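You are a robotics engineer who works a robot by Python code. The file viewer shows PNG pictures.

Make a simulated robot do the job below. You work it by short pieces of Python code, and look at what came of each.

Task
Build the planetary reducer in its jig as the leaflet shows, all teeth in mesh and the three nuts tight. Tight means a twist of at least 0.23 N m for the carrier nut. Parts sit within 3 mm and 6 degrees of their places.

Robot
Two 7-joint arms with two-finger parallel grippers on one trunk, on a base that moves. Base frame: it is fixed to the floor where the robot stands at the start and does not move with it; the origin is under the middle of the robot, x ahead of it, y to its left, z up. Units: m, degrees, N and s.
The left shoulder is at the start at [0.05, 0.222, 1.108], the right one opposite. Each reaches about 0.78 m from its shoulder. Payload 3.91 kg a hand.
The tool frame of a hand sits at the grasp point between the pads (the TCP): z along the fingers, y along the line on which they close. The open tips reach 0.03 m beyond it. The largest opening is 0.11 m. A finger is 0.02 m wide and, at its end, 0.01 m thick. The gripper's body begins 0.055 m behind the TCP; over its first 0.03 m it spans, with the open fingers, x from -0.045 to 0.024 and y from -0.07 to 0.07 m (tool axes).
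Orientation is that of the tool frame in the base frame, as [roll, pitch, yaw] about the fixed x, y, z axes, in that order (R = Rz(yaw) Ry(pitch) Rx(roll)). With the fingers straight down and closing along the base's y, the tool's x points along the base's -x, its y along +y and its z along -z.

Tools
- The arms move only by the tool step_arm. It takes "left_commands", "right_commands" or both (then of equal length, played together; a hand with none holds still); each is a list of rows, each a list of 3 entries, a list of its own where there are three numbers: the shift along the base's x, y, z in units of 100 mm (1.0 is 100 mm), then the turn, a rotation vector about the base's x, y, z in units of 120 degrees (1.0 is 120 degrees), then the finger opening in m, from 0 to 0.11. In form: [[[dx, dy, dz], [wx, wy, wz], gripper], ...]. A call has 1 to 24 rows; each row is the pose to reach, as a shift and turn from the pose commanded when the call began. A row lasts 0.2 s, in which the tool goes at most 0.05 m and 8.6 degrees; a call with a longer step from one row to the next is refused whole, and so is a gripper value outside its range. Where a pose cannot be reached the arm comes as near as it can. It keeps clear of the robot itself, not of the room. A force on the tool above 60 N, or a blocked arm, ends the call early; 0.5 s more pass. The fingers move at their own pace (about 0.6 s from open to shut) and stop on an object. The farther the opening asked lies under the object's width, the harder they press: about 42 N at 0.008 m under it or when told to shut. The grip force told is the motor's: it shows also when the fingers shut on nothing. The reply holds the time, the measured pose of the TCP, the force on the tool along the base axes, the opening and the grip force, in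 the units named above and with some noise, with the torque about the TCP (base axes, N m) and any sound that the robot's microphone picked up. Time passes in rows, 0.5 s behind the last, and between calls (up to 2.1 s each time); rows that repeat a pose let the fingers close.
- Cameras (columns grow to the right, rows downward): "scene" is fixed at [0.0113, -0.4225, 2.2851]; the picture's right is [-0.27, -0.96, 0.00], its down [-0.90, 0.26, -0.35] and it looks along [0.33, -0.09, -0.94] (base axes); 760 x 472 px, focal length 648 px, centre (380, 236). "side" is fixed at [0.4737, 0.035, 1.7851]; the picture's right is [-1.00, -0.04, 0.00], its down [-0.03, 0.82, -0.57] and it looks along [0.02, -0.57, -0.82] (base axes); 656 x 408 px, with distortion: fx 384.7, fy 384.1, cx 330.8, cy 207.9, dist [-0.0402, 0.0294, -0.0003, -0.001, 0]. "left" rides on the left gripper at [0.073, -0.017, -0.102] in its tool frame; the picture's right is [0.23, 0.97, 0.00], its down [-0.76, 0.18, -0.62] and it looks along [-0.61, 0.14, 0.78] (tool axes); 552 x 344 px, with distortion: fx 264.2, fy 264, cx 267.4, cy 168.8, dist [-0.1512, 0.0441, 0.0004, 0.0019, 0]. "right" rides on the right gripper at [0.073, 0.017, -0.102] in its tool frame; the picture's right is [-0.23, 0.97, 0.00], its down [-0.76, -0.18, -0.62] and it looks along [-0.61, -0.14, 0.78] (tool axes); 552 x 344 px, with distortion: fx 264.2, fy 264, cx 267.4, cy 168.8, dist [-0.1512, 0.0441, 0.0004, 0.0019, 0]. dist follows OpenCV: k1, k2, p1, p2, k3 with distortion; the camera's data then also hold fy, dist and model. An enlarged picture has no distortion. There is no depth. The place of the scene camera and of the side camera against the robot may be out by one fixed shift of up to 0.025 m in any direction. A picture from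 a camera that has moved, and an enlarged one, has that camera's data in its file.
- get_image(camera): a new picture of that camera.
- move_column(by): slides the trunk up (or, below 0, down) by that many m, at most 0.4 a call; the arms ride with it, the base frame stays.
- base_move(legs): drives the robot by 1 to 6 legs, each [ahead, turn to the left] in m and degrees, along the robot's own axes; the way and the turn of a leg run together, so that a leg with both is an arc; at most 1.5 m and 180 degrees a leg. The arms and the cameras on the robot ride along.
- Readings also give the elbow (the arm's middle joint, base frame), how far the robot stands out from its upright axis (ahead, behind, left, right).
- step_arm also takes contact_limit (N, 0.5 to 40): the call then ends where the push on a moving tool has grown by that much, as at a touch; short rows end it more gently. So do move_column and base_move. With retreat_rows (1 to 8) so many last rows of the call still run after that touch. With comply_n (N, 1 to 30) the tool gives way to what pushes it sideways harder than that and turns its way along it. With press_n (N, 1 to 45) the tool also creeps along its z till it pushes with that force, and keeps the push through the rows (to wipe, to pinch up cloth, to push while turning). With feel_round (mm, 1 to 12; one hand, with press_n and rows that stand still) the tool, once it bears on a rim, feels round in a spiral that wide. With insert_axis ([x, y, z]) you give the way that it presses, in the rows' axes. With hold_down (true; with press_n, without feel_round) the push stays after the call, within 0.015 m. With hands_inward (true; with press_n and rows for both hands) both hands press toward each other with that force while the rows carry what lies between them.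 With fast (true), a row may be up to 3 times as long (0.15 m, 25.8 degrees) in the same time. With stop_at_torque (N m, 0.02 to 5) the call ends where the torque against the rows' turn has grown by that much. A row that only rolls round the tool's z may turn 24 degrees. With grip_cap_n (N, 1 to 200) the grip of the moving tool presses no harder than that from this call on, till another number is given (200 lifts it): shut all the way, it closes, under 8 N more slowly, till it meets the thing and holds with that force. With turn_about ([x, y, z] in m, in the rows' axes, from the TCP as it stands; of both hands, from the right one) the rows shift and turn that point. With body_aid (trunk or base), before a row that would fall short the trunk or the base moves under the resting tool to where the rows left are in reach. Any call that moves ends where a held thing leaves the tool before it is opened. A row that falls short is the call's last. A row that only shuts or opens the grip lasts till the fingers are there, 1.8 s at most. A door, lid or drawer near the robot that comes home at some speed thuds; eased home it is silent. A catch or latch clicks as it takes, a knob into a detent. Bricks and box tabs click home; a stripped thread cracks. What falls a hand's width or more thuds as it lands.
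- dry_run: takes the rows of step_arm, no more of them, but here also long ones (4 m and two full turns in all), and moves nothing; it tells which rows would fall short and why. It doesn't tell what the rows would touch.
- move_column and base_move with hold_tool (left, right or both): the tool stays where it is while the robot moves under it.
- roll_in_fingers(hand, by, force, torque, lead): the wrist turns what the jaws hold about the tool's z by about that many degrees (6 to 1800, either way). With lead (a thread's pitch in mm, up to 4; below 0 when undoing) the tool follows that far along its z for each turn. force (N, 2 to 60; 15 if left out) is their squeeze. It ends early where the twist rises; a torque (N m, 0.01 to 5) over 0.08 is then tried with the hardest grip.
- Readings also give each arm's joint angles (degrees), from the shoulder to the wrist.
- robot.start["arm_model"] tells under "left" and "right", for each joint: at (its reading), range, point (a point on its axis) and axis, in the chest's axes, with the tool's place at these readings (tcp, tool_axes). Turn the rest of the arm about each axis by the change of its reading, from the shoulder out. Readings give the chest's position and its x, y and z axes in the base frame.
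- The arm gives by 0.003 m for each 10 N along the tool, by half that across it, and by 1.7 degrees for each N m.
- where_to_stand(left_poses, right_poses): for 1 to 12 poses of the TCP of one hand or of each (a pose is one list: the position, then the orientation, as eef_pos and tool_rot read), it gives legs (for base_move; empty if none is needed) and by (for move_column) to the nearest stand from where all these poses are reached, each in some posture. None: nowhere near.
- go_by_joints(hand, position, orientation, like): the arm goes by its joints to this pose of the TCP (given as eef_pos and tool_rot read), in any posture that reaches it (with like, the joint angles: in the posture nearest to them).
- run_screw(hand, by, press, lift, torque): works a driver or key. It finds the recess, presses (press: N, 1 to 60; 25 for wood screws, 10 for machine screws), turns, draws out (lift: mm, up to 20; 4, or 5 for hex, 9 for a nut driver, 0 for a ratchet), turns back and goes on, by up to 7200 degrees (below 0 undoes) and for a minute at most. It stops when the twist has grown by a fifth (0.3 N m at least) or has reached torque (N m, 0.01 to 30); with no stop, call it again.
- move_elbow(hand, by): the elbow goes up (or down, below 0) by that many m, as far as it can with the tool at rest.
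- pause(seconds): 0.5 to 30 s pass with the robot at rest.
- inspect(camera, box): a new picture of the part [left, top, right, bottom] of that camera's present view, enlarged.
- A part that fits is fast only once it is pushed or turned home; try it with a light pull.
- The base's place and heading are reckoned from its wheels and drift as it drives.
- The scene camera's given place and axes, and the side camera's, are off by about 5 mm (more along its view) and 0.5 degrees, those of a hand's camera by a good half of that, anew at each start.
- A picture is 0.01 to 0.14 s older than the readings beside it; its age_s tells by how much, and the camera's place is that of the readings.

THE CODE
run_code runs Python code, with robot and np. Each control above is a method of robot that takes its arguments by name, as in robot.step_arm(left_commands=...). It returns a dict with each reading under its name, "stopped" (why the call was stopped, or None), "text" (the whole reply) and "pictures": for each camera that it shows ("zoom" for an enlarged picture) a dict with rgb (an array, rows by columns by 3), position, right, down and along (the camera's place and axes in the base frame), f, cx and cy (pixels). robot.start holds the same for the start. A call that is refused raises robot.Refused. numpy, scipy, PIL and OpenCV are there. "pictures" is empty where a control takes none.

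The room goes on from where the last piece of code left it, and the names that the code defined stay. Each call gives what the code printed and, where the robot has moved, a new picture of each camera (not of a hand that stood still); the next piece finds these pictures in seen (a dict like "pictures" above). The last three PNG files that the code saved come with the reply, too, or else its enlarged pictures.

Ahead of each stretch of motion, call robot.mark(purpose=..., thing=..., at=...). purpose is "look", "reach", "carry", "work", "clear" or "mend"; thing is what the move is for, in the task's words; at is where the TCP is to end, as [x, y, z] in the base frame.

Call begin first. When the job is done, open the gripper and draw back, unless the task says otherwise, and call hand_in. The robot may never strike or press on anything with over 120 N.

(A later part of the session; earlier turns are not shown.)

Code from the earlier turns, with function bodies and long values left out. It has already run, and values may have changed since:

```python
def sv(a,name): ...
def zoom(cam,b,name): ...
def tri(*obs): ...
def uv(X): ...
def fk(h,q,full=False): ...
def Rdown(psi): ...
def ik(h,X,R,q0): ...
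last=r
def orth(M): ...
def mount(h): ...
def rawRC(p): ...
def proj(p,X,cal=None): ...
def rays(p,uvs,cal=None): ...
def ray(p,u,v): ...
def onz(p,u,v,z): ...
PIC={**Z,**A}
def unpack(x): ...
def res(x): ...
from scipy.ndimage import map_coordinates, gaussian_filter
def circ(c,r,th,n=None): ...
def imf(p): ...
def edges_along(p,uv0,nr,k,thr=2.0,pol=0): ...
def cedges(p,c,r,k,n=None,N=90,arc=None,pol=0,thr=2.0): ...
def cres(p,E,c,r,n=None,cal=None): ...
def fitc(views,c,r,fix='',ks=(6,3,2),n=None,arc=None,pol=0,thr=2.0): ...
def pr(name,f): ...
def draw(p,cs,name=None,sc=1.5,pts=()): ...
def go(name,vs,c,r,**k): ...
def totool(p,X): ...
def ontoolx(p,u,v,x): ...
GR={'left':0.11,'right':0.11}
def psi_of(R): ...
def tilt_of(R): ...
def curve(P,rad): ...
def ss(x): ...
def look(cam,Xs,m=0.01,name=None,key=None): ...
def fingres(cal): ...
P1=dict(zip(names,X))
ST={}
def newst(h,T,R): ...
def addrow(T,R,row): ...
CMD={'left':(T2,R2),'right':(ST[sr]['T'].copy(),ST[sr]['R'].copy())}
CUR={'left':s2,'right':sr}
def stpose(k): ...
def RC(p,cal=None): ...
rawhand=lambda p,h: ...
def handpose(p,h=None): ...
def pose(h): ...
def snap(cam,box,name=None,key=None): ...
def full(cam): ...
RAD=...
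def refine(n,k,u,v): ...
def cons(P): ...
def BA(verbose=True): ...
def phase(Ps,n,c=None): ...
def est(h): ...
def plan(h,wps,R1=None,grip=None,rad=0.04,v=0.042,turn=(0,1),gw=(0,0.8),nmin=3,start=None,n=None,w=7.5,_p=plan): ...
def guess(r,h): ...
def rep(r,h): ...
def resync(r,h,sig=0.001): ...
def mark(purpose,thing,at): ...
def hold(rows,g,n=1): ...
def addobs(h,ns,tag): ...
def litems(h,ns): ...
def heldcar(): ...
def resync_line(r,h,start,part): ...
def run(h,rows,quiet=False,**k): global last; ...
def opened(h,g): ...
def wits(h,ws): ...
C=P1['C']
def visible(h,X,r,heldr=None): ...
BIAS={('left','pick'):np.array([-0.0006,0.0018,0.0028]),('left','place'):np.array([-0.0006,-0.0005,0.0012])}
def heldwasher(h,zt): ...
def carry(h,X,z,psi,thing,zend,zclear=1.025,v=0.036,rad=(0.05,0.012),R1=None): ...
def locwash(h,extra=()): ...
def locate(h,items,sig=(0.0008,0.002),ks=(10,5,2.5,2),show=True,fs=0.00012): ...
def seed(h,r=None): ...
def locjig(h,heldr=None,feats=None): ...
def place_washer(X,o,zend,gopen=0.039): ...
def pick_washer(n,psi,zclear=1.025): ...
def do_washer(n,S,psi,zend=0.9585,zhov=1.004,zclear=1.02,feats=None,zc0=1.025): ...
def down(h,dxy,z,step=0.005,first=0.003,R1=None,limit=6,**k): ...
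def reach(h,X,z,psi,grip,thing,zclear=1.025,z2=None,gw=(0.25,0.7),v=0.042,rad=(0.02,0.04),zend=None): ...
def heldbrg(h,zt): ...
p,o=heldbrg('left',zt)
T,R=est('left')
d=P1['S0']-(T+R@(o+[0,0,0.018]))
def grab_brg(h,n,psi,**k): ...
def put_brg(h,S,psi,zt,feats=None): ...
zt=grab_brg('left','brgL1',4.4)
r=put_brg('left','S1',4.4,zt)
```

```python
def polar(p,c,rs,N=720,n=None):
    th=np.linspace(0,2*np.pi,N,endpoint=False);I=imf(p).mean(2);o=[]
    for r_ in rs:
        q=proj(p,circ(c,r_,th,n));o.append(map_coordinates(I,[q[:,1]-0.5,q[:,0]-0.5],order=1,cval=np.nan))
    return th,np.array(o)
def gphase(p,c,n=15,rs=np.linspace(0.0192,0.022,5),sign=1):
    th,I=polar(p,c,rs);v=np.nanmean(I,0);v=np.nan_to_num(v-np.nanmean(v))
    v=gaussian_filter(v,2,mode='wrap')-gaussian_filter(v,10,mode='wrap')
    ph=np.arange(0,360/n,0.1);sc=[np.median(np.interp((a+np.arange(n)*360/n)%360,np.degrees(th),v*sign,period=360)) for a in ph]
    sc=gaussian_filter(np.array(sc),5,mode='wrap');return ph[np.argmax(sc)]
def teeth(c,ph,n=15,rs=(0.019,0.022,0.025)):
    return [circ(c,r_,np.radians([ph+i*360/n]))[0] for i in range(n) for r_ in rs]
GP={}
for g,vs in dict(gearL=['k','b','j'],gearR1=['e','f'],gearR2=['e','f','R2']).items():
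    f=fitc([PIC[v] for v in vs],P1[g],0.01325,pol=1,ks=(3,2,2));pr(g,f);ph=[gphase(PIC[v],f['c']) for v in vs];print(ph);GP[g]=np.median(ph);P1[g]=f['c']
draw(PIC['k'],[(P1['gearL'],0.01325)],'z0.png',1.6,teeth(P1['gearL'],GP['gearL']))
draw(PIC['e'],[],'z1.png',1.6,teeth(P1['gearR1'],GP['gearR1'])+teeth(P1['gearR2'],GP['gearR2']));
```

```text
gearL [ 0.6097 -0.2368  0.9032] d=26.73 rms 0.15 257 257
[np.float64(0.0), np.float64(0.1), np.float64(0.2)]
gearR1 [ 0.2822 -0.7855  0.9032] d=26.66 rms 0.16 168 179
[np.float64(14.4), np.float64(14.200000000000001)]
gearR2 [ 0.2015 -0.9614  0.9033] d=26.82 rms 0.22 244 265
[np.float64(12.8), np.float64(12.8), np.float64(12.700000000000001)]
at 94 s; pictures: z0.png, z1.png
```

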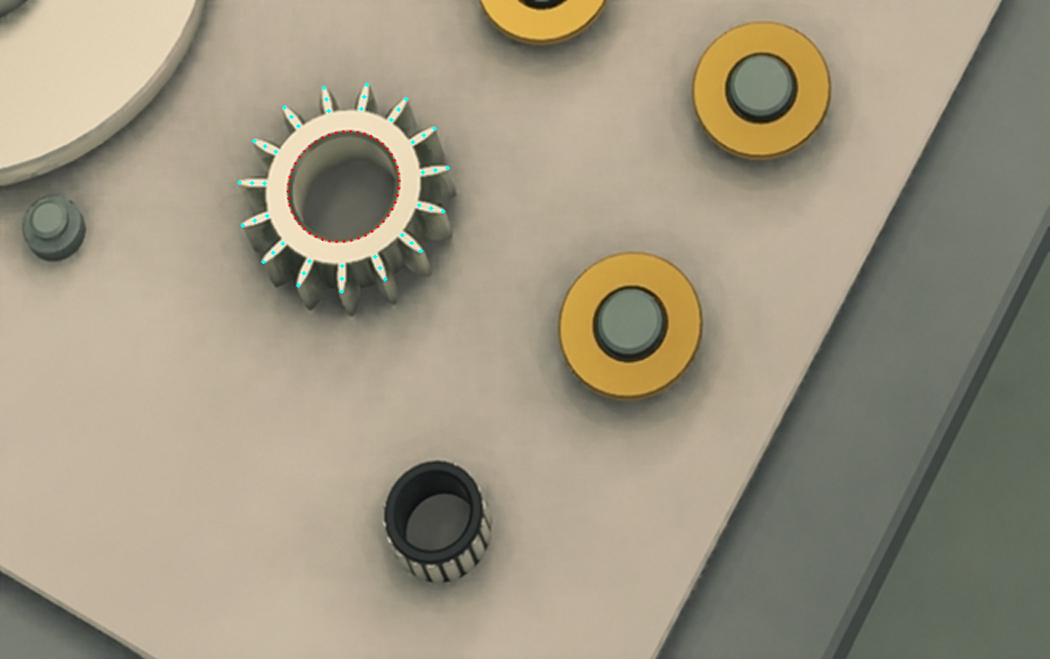

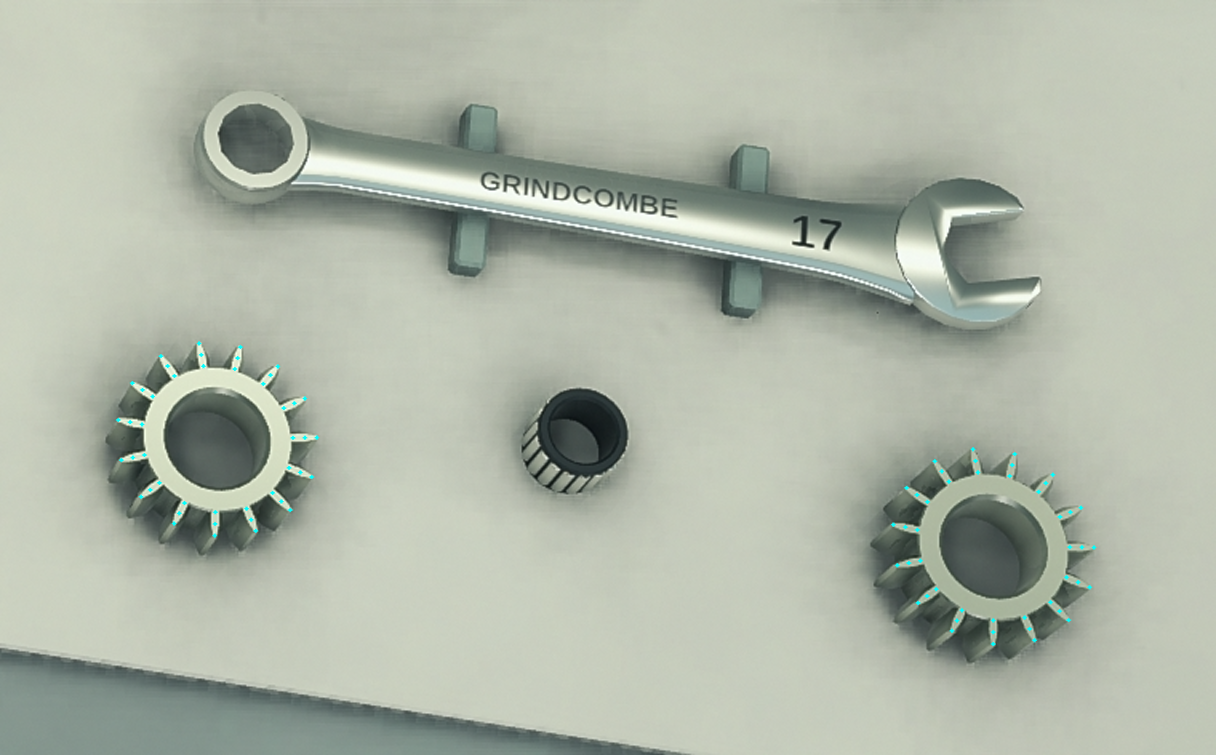

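```python
g=P1['gearL']
r=reach('left',g,0.921,6.1,0.066,'planet gear')
def tochest(X,R):
    Ax=np.array(last['chest axes']);return Ax@(np.array(X)-last['chest position']),Ax@R
b=P1['brgR'];print(b)
q0=np.array(last['right_joint angles'])
qg,e=ik('right',*tochest([b[0],b[1],0.985],Rdown(-25.5)),[105,80,-100,130,92,-90,30]);print(qg,e)
for t in np.linspace(0,1,8):
    x,Rr,pp=fk('right',q0+(qg-q0)*t,True);print(x+[0,0,1.108],Rr[:,2],pp[3]+[0,0,1.108])
for nm,X,ps in [('S2',P1['S2'],-25.5),('S0',P1['S0'],-25.5),('ringL',C+0.075*np.array([np.cos(1.124),np.sin(1.124),0]),-25.6),('sun',P1['sun'],-25),('nut3',P1['nut3'],-25),('gearR1',P1['gearR1'],-25),('gearR2',P1['gearR2'],-25)]:
    q,e=ik('right',*tochest([X[0],X[1],0.96],Rdown(ps)),qg);print(nm,q.round(),round(e,2))
```

```text
left t 98.1 stop: None CMD [ 0.6097 -0.2378  0.9205] psi 6.10 read-CMD [-1.1  0.6 -0.3] [ 0.1 -0.1 -0.3] F [0.8, 0.4, -0.5] M [0.0, 0.02, -0.03] w 0.0653 g 0.0 q [ 106.   79. -107.  114.  -88.   88. -117.]
[ 0.2581 -0.8744  0.9028]
[ 110.3942   91.5952  -94.1669  129.6467  100.0783 -102.7867   42.2112] 6.220718064014933e-05
[ 0.3121 -0.407   1.1195] [ 0.0007 -0.     -1.    ] [ 0.0484 -0.4942  1.2305]
[ 0.2945 -0.4248  1.0974] [ 0.0016  0.0159 -0.9999] [ 0.0267 -0.5021  1.2085]
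[ 0.283  -0.4306  1.0718] [-0.001   0.0425 -0.9991] [ 0.0144 -0.5087  1.1833]
[ 0.2781 -0.4258  1.0464] [-0.0054  0.0683 -0.9977] [ 0.0115 -0.5138  1.1581]
[ 0.2787 -0.4128  1.0241] [-0.0102  0.0829 -0.9965] [ 0.0172 -0.5174  1.1362]
[ 0.2825 -0.3948  1.0068] [-0.013   0.0786 -0.9968] [ 0.0292 -0.5195  1.1201]
[ 0.2872 -0.3756  0.995 ] [-0.0106  0.0512 -0.9986] [ 0.045  -0.5205  1.1114]
[ 0.2909 -0.3586  0.9879] [ 0. -0. -1.] [ 0.0614 -0.5203  1.1107]
S2 [103.  29. -97. 107. 101. -86.  80.] 0.0
S0 [103.  14. -99.  88. 103. -85.  76.] 0.01
ringL [103.   6. -97.  89. 103. -85.  84.] 0.0
sun [103.  70. -98.  85.  94. -94.  17.] 0.0
nut3 [ 99.  52. -97.  63.  95. -93.  13.] 0.0
gearR1 [107.  79. -96. 140. 100. -94.  64.] 0.0
gearR2 [ 108.  105.  -95.  120.   92. -103.   18.] 0.0
at 98 s; pictures: scene, left, side
```

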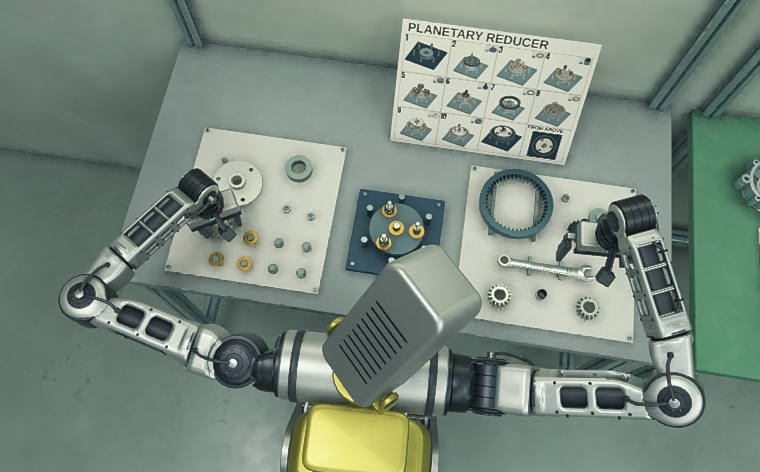

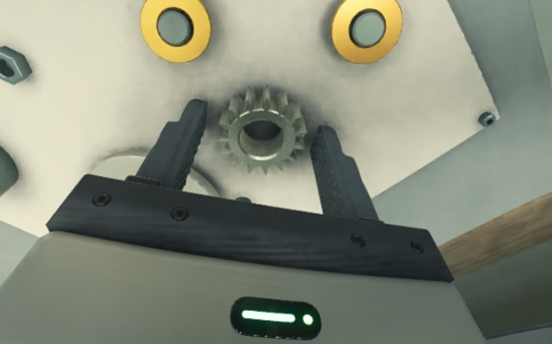

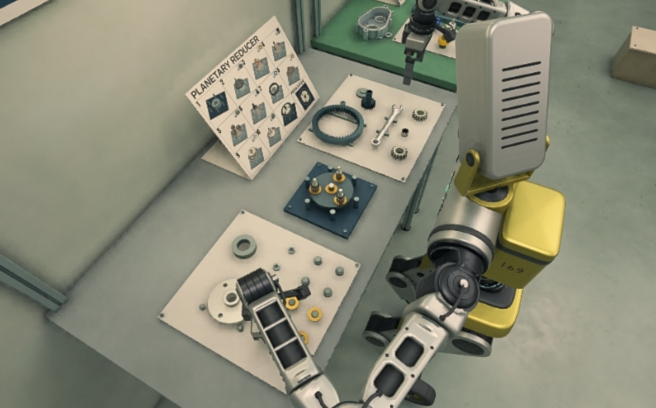

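```python
mark('reach','needle bearing',[b[0],b[1],0.9225])
r=robot.go_by_joints(hand='right',position=[float(b[0]),float(b[1]),0.99],orientation=[180,0,154.5],like=[float(a) for a in qg]);last=r
CMD['right']=(np.array([b[0],b[1],0.99]),Rdown(-25.5));CUR['right']=newst('right',*CMD['right']);rep(r,'right');seed('right')
for i,(n,m) in enumerate([('brgR',0.022),('gearR1',0.032),('gearR2',0.032)]):
    p=look('right',P1[n],m,None,'r1'+n);draw(p,[(P1[n],RAD.get(n,0.01115))],'z%d.png'%i,1.5)
```

```text
right t 101.8 stop: None CMD [ 0.2581 -0.8744  0.99  ] psi -25.50 read-CMD [-0.1 -0.   0.4] [ 0.3  0.  -0. ] F [0.0, 0.2, -0.7] M [0.03, 0.0, 0.03] w 0.1101 g 0.1 q [  87.   91.  -70.  129.  102. -103.   42.]
at 102 s; pictures: scene, right, side, z0.png, z1.png, z2.png
```

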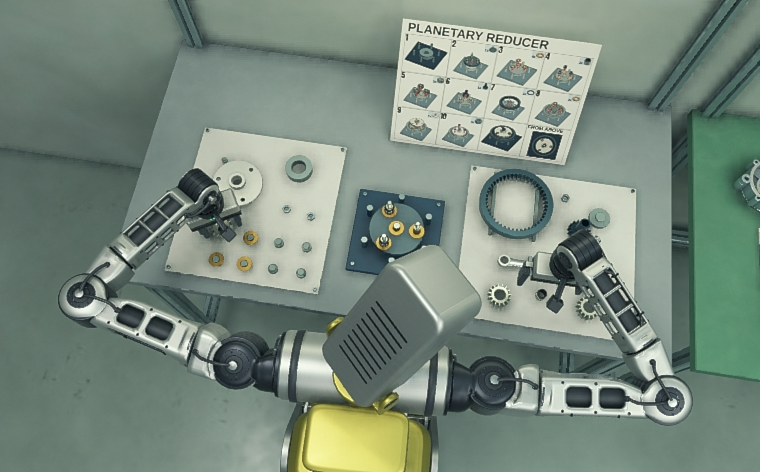

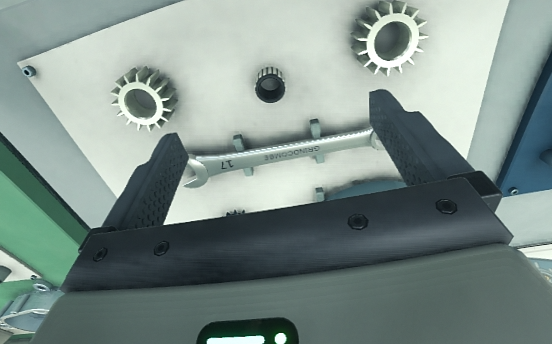

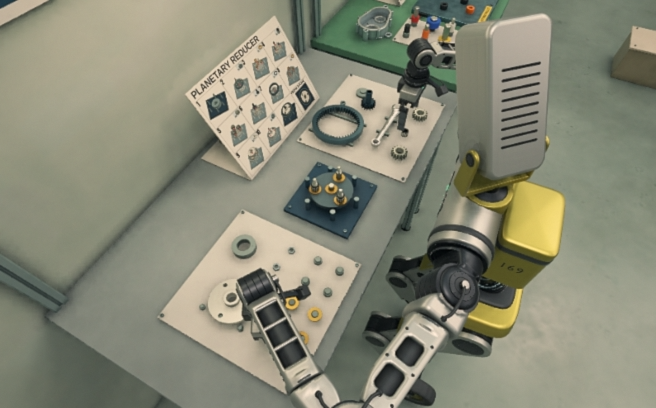

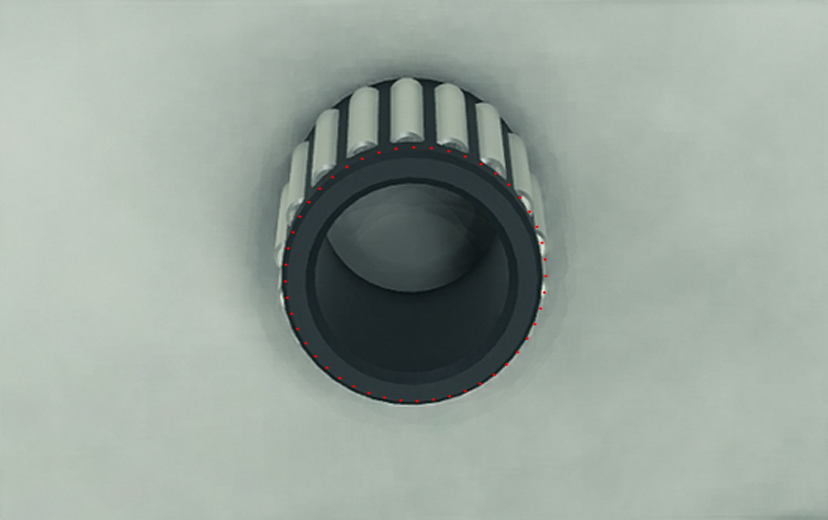

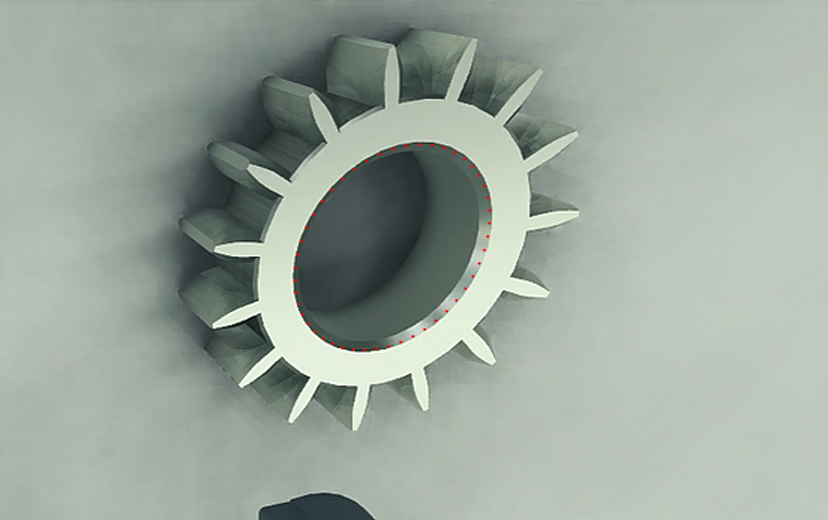

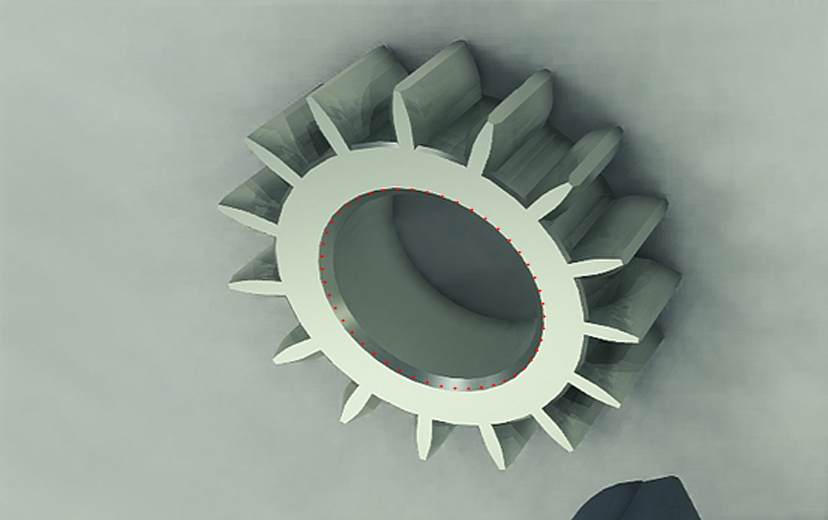

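```python
h='right';BIAS[h,'pick']=np.zeros(3);BIAS[h,'place']=np.zeros(3)
r=run(h,plan(h,[[b[0],b[1],0.922]],grip=0.042,n=6,gw=(0,0.6)));seed(h)
p=look(h,b,0.024,None,'r2b');f=fitc([p],b,0.01115,fix='zr',ks=(25,12,6,3,2),arc=(180,100),pol=1);o=totool(p,f['c']);print('seen',o*1000,f['n'],f['N'],f['rms'])
assert f['n']>35 and np.abs(o[:2]).max()<0.005
T,R=pose(h);dl=(R@o)*[1,1,0]
r=run(h,hold(plan(h,[T+dl*0.8],n=1,grip=0.034),0.0) if np.abs(dl).max()>0.0012 else opened(h,0.0));assert 0.02<r[h+'_width']<0.026
seed(h);zt=est(h)[0][2]-b[2];print(zt);p,o=heldbrg(h,zt);draw(p,[],'z1.png',2)
carry(h,P1['S2'],0.9729+zt,-25.5,'needle bearing',0.947+zt,zclear=1.014+zt)
med=locjig(h,(0.0125,zt,zt+0.019));p,o=heldbrg(h,zt)
T,R=est(h);d=P1['S2']-(T+R@(o+[0,0,0.018]));print('d',d*1000)
draw(p,[(T+R@o,0.01115),(P1['S2'],0.00375)],'z0.png',2);
```

```text
right t 103.3 stop: None CMD [ 0.2581 -0.8744  0.922 ] psi -25.50 read-CMD [ 1.8  0.6 -0.2] [-0.   0.2 -0.1] F [0.4, -0.2, 0.3] M [-0.01, 0.03, 0.0] w 0.0423 g 0.1 q [ 78.  93. -77. 131.  92. -91.  42.]
seen [ 1.467  -1.9291 19.0411] 50 50 0.17800814886487396
right t 104.0 stop: None CMD [ 0.2564 -0.8753  0.922 ] psi -25.50 read-CMD [0.8 0.8 0. ] [-0.1  0.2 -0. ] F [0.2, -0.4, 0.5] M [0.05, -0.03, -0.01] w 0.0228 g 42.0 q [ 78.  94. -77. 132.  92. -91.  41.]
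0.019244402382772474
held [ 0.6365 -0.3861 19.246 ] 35 35 0.15933228036665098
right t 108.1 stop: None CMD [ 0.4659 -0.6524  0.9921] psi -25.50 read-CMD [1.5 0.5 1.5] [-0.   0.2 -0.1] F [-0.1, 0.0, 0.4] M [0.0, -0.01, -0.01] w 0.0228 g 41.9 q [ 98.  28. -83. 105.  99. -98.  81.]
['S0', 'S1', 'C', 'post3', 'post6']
loc right [1.91 1.47 0.34] [-0.13  0.28 -0.22] med px [0.11, 0.07, 0.05, 0.05, 0.19] feat off [0.06 0.05 0.03 0.04 0.1 ]
held [ 0.6337 -0.4034 19.2483] 35 35 0.3813890338323696
d [-0.9779 -1.2991 16.117 ]
at 108 s; pictures: scene, right, side, z1.png, z0.png
```

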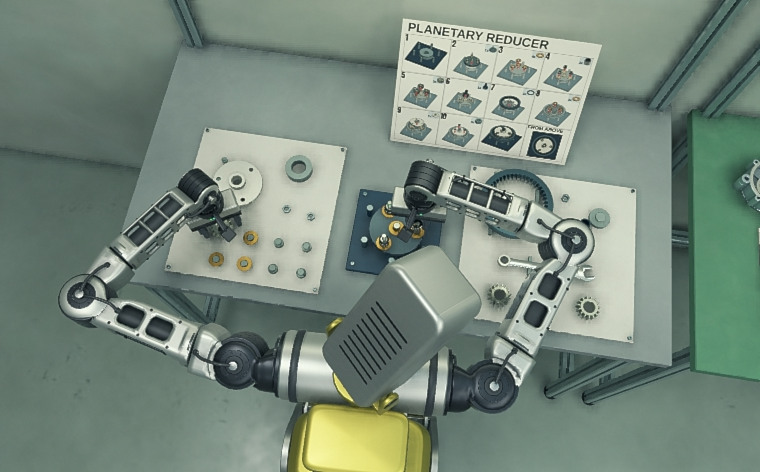

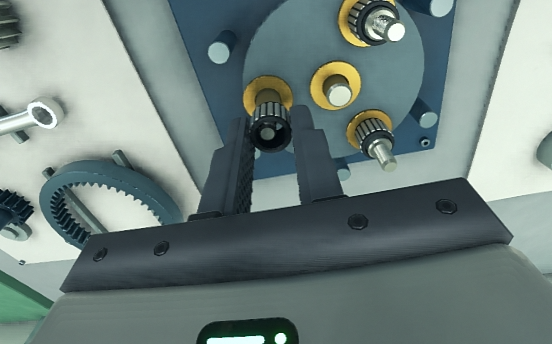

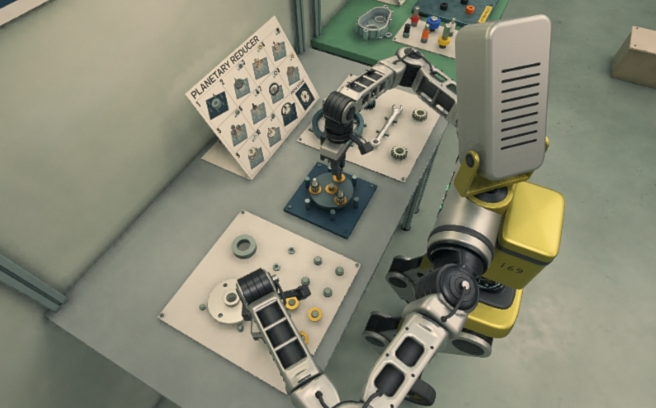

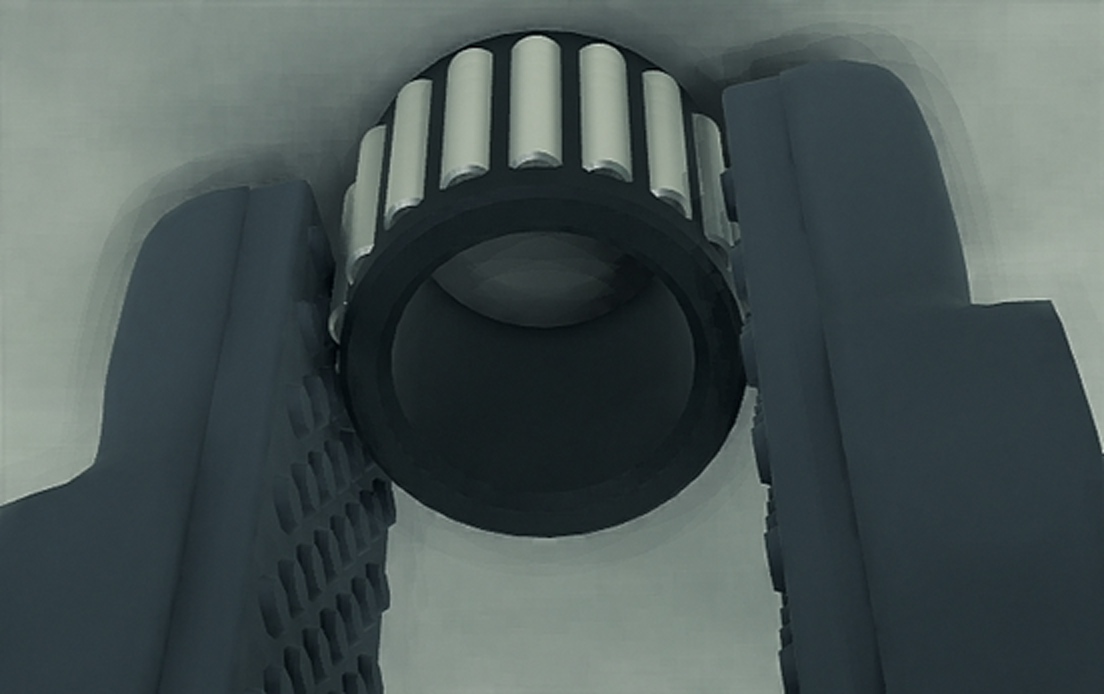

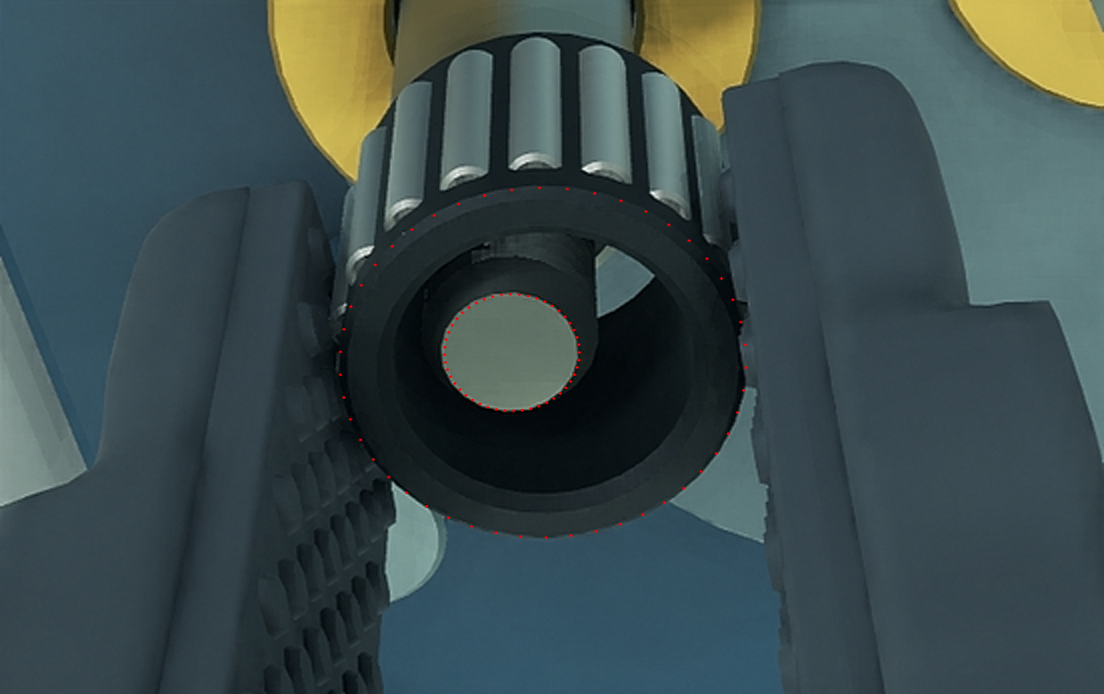

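```python
r=down(h,d[:2]*0.8,0.9455+zt-ST[CUR[h]]['d'][2]*0.6,first=0.001,limit=7);z=guess(r,h)[0][2]-zt;print('top of bearing',z)
if z<0.9495:
    mark('clear','needle bearing',pose(h)[0]+[0,0,0.05]);r=run(h,opened(h,0.032))
med=locjig(h,(0.0125,zt,zt+0.019))
p=snap(h,[150,0,450,190]);draw(p,[([*P1[s_][:2],0.9465],0.01115) for s_ in('S0','S1','S2')],'z0.png',2);
```

```text
right t 109.9 stop: None CMD [ 0.4651 -0.6534  0.9645] psi -25.50 read-CMD [0.3 0.5 2.6] [-0.  -0.1 -0.1] F [3.4, 0.9, 2.8] M [-0.01, -0.02, -0.03] w 0.0228 g 42.1 q [ 95.  29. -85. 107.  96. -96.  81.]
top of bearing 0.9478916031271774
right t 110.9 stop: None CMD [ 0.4651 -0.6534  0.9645] psi -25.50 read-CMD [0.2 0.7 2.5] [ 0. -0. -0.] F [-0.2, -0.2, 0.1] M [0.04, 0.0, -0.03] w 0.0316 g 0.0 q [ 95.  29. -85. 107.  96. -96.  81.]
['S1', 'S2', 'C', 'post3', 'post6']
loc right [1.3  0.99 1.84] [-0.04  0.18 -0.13] med px [0.06, 0.13, 0.06, 0.05, 0.42] feat off [0.03 0.15 0.03 0.13 0.05]
at 111 s; pictures: scene, right, side, z0.png
```

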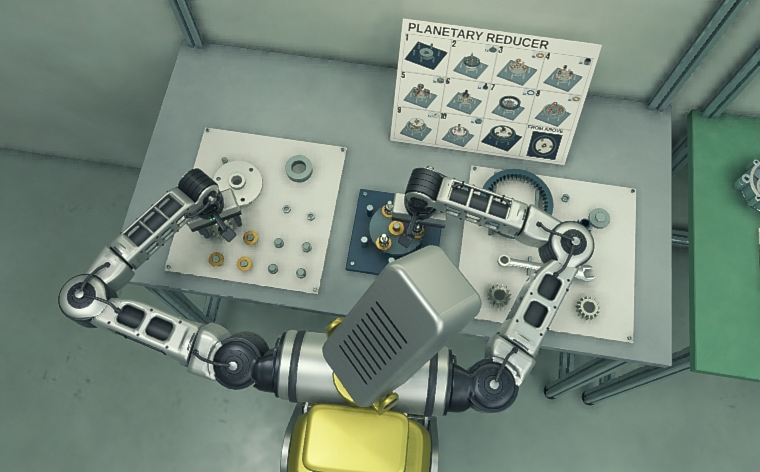

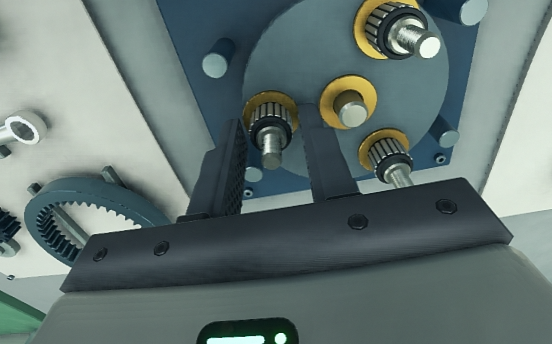

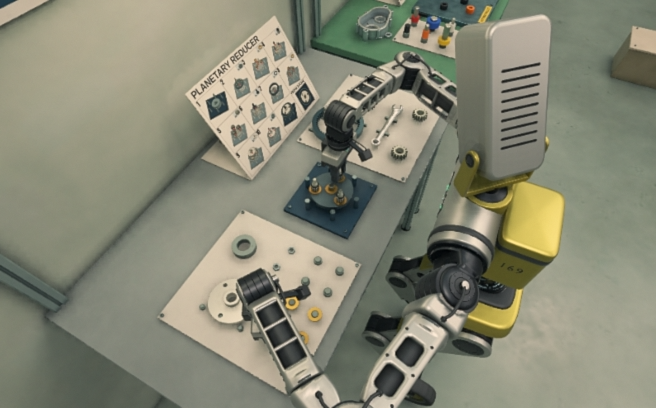

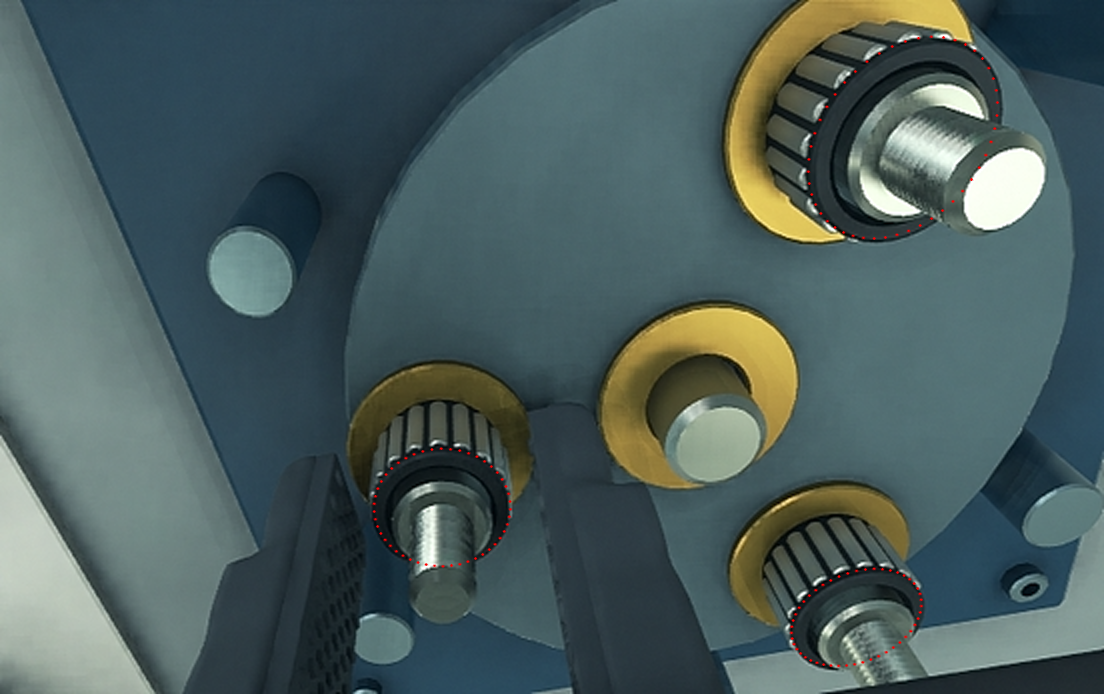

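```python
def seegear(h,X,fix='zr',ks=(25,12,6,3,2)):
    p=look(h,X,0.032);f=fitc([p],X,0.01335,fix=fix,ks=ks,pol=0,arc=(0,75),thr=1.5)
    f=fitc([p],f['c'],0.01335,fix=fix,ks=(3,2),pol=0,thr=1.5)
    ph=gphase(p,f['c']);o=totool(p,f['c']);print('gear',h,o*1000,f['n'],f['N'],round(f['rms'],2),'phase',round(ph,2));return p,f,o,ph
def run2(rl,rr):
    global last
    assert len(rl)==len(rr)<=24
    st={h:pose(h) for h in('left','right')};r=robot.step_arm(left_commands=rl,right_commands=rr);last=r
    for h,rw in(('left',rl),('right',rr)):
        GR[h]=rw[-1][2]
        if r['stopped']: resync_line(r,h,st[h],rw)
        else: CMD[h]=addrow(*CMD[h],rw[-1]);CUR[h]=newst(h,*CMD[h])
        rep(r,h)
    return r
h='left';seed(h);locate(h,wits(h,['w7','w3'])+[(look(h,P1['gearL'],0.03),P1['gearL'],0.01335,0,(0,75))])
p,f,o,ph=seegear(h,P1['gearL']);print(psi_of(est(h)[1]));draw(p,[f],'z0.png',2,teeth(f['c'],ph));
```

```text
loc left [-0.78  0.6  -0.37] [ 0.01 -0.04 -0.16] med px [0.09, 0.19, 0.04, 0.09, 0.48] feat off [0.18 0.03 0.11 0.09 0.22]
gear left [-0.7904  0.5155 16.884 ] 57 73 0.45 phase 6.6
5.944560767441901
at 111 s; pictures: z0.png
```

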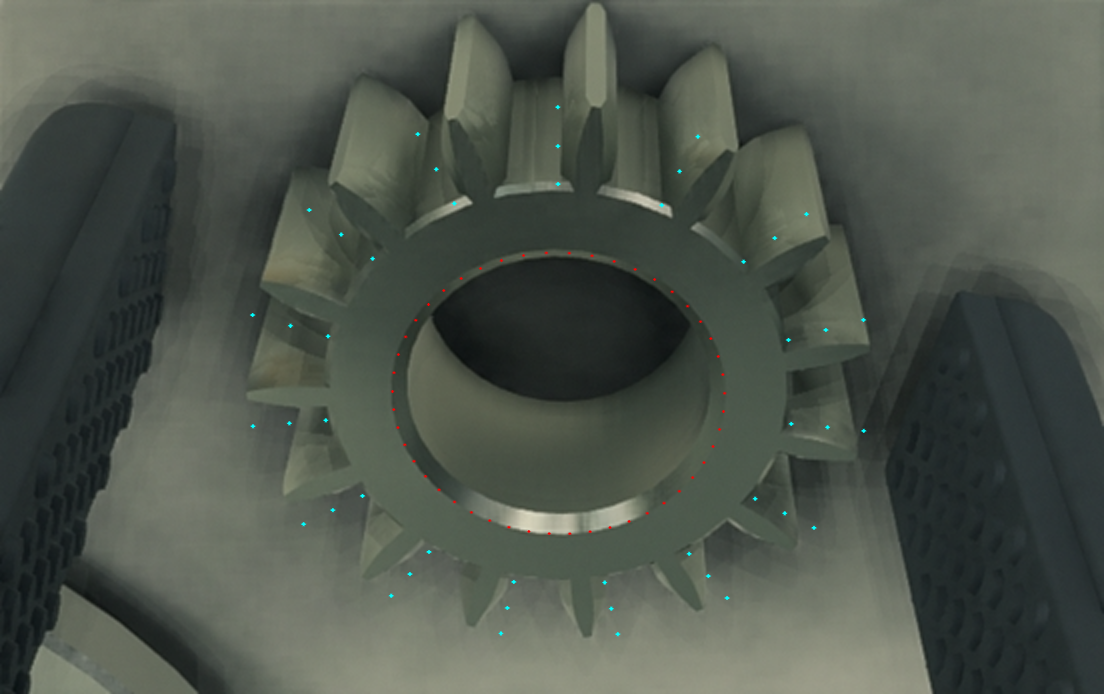

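```python
def gphase(p,c,n=15,rs=np.linspace(0.0195,0.0245,8),rf=(0.0158,0.017)):
    th=np.linspace(0,2*np.pi,1440,endpoint=False);I=imf(p)
    def smp(r_):
        q=proj(p,circ(c,r_,th));return np.stack([map_coordinates(I[...,i],[q[:,1]-0.5,q[:,0]-0.5],order=1,cval=np.nan) for i in range(3)],1)
    face=np.mean([smp(a) for a in rf],0)
    v=np.nan_to_num(np.mean([np.exp(-(np.linalg.norm(smp(a)-face,axis=1)/8)**2) for a in rs],0))
    ph=np.arange(0,360/n,0.1);sc=np.array([np.mean(np.interp((a+np.arange(n)*360/n)%360,np.degrees(th),v,period=360)) for a in ph])
    sc=gaussian_filter(sc,8,mode='wrap');return ph[np.argmax(sc)]
print(gphase(p,f['c']),[gphase(PIC['r1'+g_],P1[g_]) for g_ in('gearR1','gearR2')])
r=run('left',opened('left',0.0));assert 0.046<r['left_width']<0.052
seed('left');ztL=0.0169;T,R=est('left');p,f,oL,ph=seegear('left',T+R@[0,0,ztL]);print(ph-psi_of(R))
TL=pose('left')[0];TR=pose('right')[0];S1=P1['S1'];g=P1['gearR1']
cL=np.array([S1[0],S1[1],0.9465+0.0185+ztL+0.004])-BIAS['left','place']
BIAS['right','pick']=np.array([0.001,0.0005,0.0005]);cR=np.array([g[0],g[1],0.9205])-BIAS['right','pick']
rl=plan('left',[[TL[0],TL[1],1.025],[cL[0],cL[1],1.032],cL],Rdown(-25.64),rad=[0.05,0.012],turn=(0.15,0.85),n=23)
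rr=plan('right',[[TR[0],TR[1],1.025],[cR[0],cR[1],1.01],cR],Rdown(-27.7),grip=0.066,rad=[0.02,0.04],gw=(0.3,0.7),turn=(0.25,0.9),n=17)
rr=hold(rr,0.066,6)
print(robot.dry_run(left_commands=rl,right_commands=rr)['text'])
mark('carry','planet gear',[S1[0],S1[1],0.9637])
r=run2(rl,rr)
h='left';med=locjig(h,(0.0255,ztL,ztL+0.019));T,R=est(h);p,f,oL,ph=seegear(h,T+R@oL)
d=S1-(T+R@(oL+[0,0,0.0185]));print('d',d*1000);draw(p,[f,(S1,0.00375)],'z0.png',2,teeth(f['c'],ph));
```

```text
0.6000000000000001 [np.float64(14.5), np.float64(12.600000000000001)]
left t 111.9 stop: None CMD [ 0.6097 -0.2378  0.9205] psi 6.10 read-CMD [-0.9  0.2  0.2] [ 0.1 -0.1  0.2] F [0.7, 0.0, -1.0] M [0.04, -0.01, 0.02] w 0.0491 g 42.2 q [ 110.   79. -111.  114.  -87.   88. -117.]
gear left [-1.0067  0.0056 16.9013] 32 74 0.53 phase 23.9
17.64751397334782
every row is in reach
left t 116.9 stop: None CMD [ 0.4591 -0.5753  0.9853] psi -25.64 read-CMD [-0.2  0.9 -1.2] [0.1 0.2 0. ] F [0.8, -0.1, -1.3] M [0.01, -0.01, -0.05] w 0.0491 g 42.2 q [112.  15. -99. 104. -70.  82. -97.]
right t 116.9 stop: None CMD [ 0.2812 -0.786   0.92  ] psi -27.70 read-CMD [-0.4  0.1  0.7] [-0.1  0.   0. ] F [0.0, 0.5, 0.6] M [0.0, -0.06, -0.01] w 0.0659 g 0.1 q [ 86.  80. -84. 141.  92. -92.  67.]
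['S1', 'S2', 'C', 'post2', 'post3', 'post4', 'post6']
loc left [ 0.11  1.38 -1.05] [ 0.07  0.15 -0.03] med px [0.13, 0.12, 0.08, 0.38, 0.11, 0.07, 0.21] feat off [0.08 0.11 0.05 0.13 0.2  0.09 0.13]
gear left [-0.6831 -0.2144 16.9023] 70 74 0.4 phase 16.1
d [ 0.2579 -0.2323 22.3726]
at 117 s; pictures: scene, right, left, side, z0.png
```

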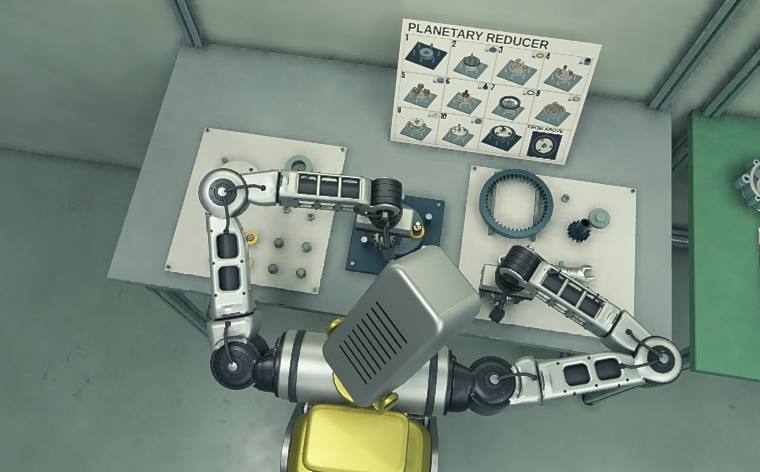

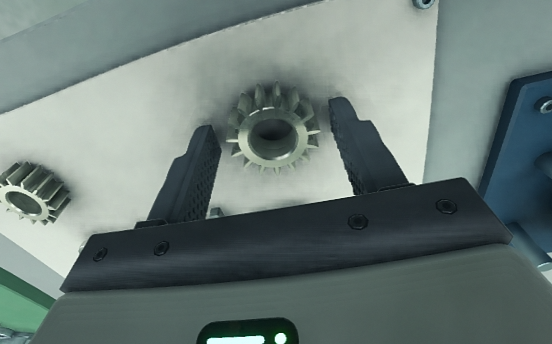

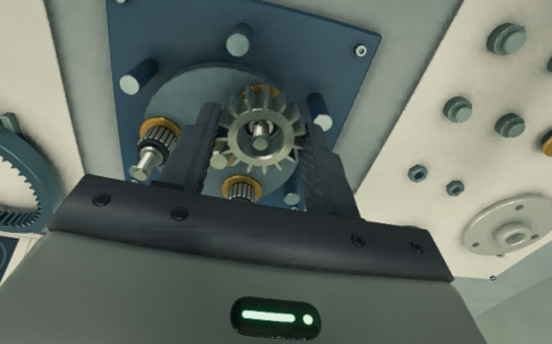

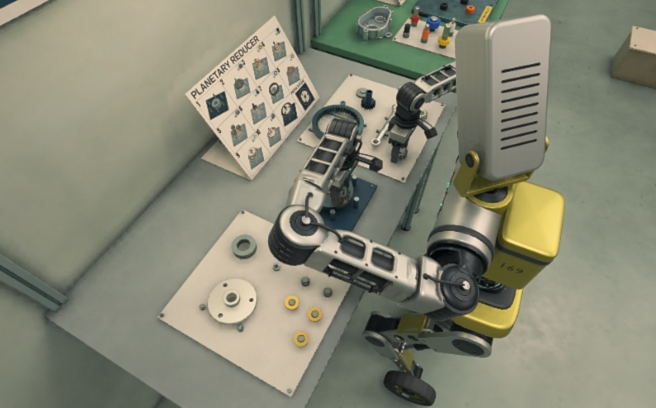

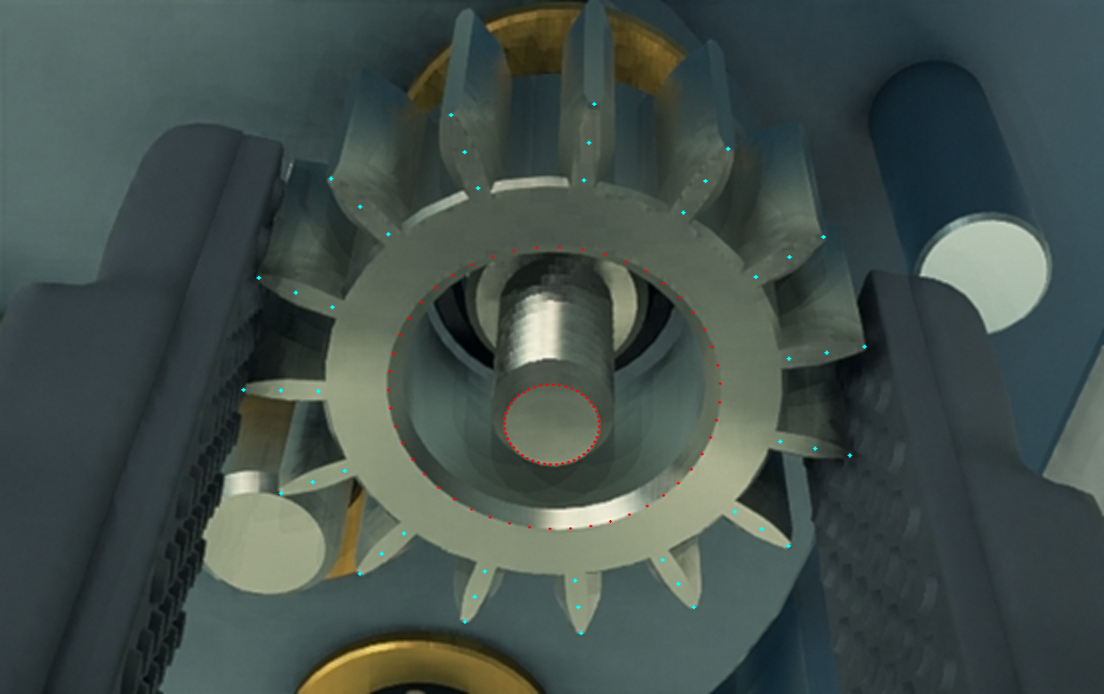

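```python
def seat_gear(h,d,zt):
    r=down(h,d[:2]*0.8,0.9452+zt-ST[CUR[h]]['d'][2]*0.5,first=0.001,limit=7);z=guess(r,h)[0][2]-zt;print('top of gear',z);assert z<0.9495
    mark('clear','planet gear',pose(h)[0]+[0,0,0.05]);return run(h,opened(h,0.058))
r=seat_gear('left',d,ztL)
med=locjig(h,(0.0255,ztL,ztL+0.019));X=np.array([S1[0],S1[1],0.9466]);p,f,o,ph=seegear(h,X,ks=(10,5,2));print(f['c']-X)
draw(p,[f,(S1,0.00375)],'z0.png',2,teeth(f['c'],ph));
```

```text
left t 118.9 stop: stopped in row 6 (left hand): the force on the tool changed by as much as was asked; the commanded pose now lies on the row's line, as far along as the tool got CMD [ 0.4594 -0.5755  0.9658] psi -25.64 read-CMD [ 0.7 -0.1  0. ] [0.1 0.1 0.1] F [0.8, 0.4, 0.6] M [0.02, -0.03, 0.02] w 0.0491 g 42.2 q [ 110.   15. -100.  104.  -72.   81.  -97.]
   > stopped in row 6 (left hand): the force on the tool changed by as much as was asked; the commanded pose now lies on the row's line, as far along as the tool got
top of gear 0.9488562504366658
left t 119.5 stop: None CMD [ 0.4594 -0.5755  0.9658] psi -25.64 read-CMD [ 0.5 -0.  -0.1] [0.1 0.1 0. ] F [-0.3, 0.9, 0.7] M [-0.01, 0.01, 0.0] w 0.0581 g 0.0 q [ 110.   15. -100.  104.  -72.   81.  -97.]
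['S1', 'C', 'post3', 'post4']
loc left [ 0.27  0.76 -0.25] [ 0.16  0.09 -0.01] med px [0.15, 0.11, 0.1, 0.07] feat off [0.   0.07 0.09 0.06]
gear left [-1.586  -0.1305 18.9053] 43 70 0.45 phase 16.3
[ 0.001  -0.0009  0.    ]
at 120 s; pictures: scene, left, side, z0.png
```

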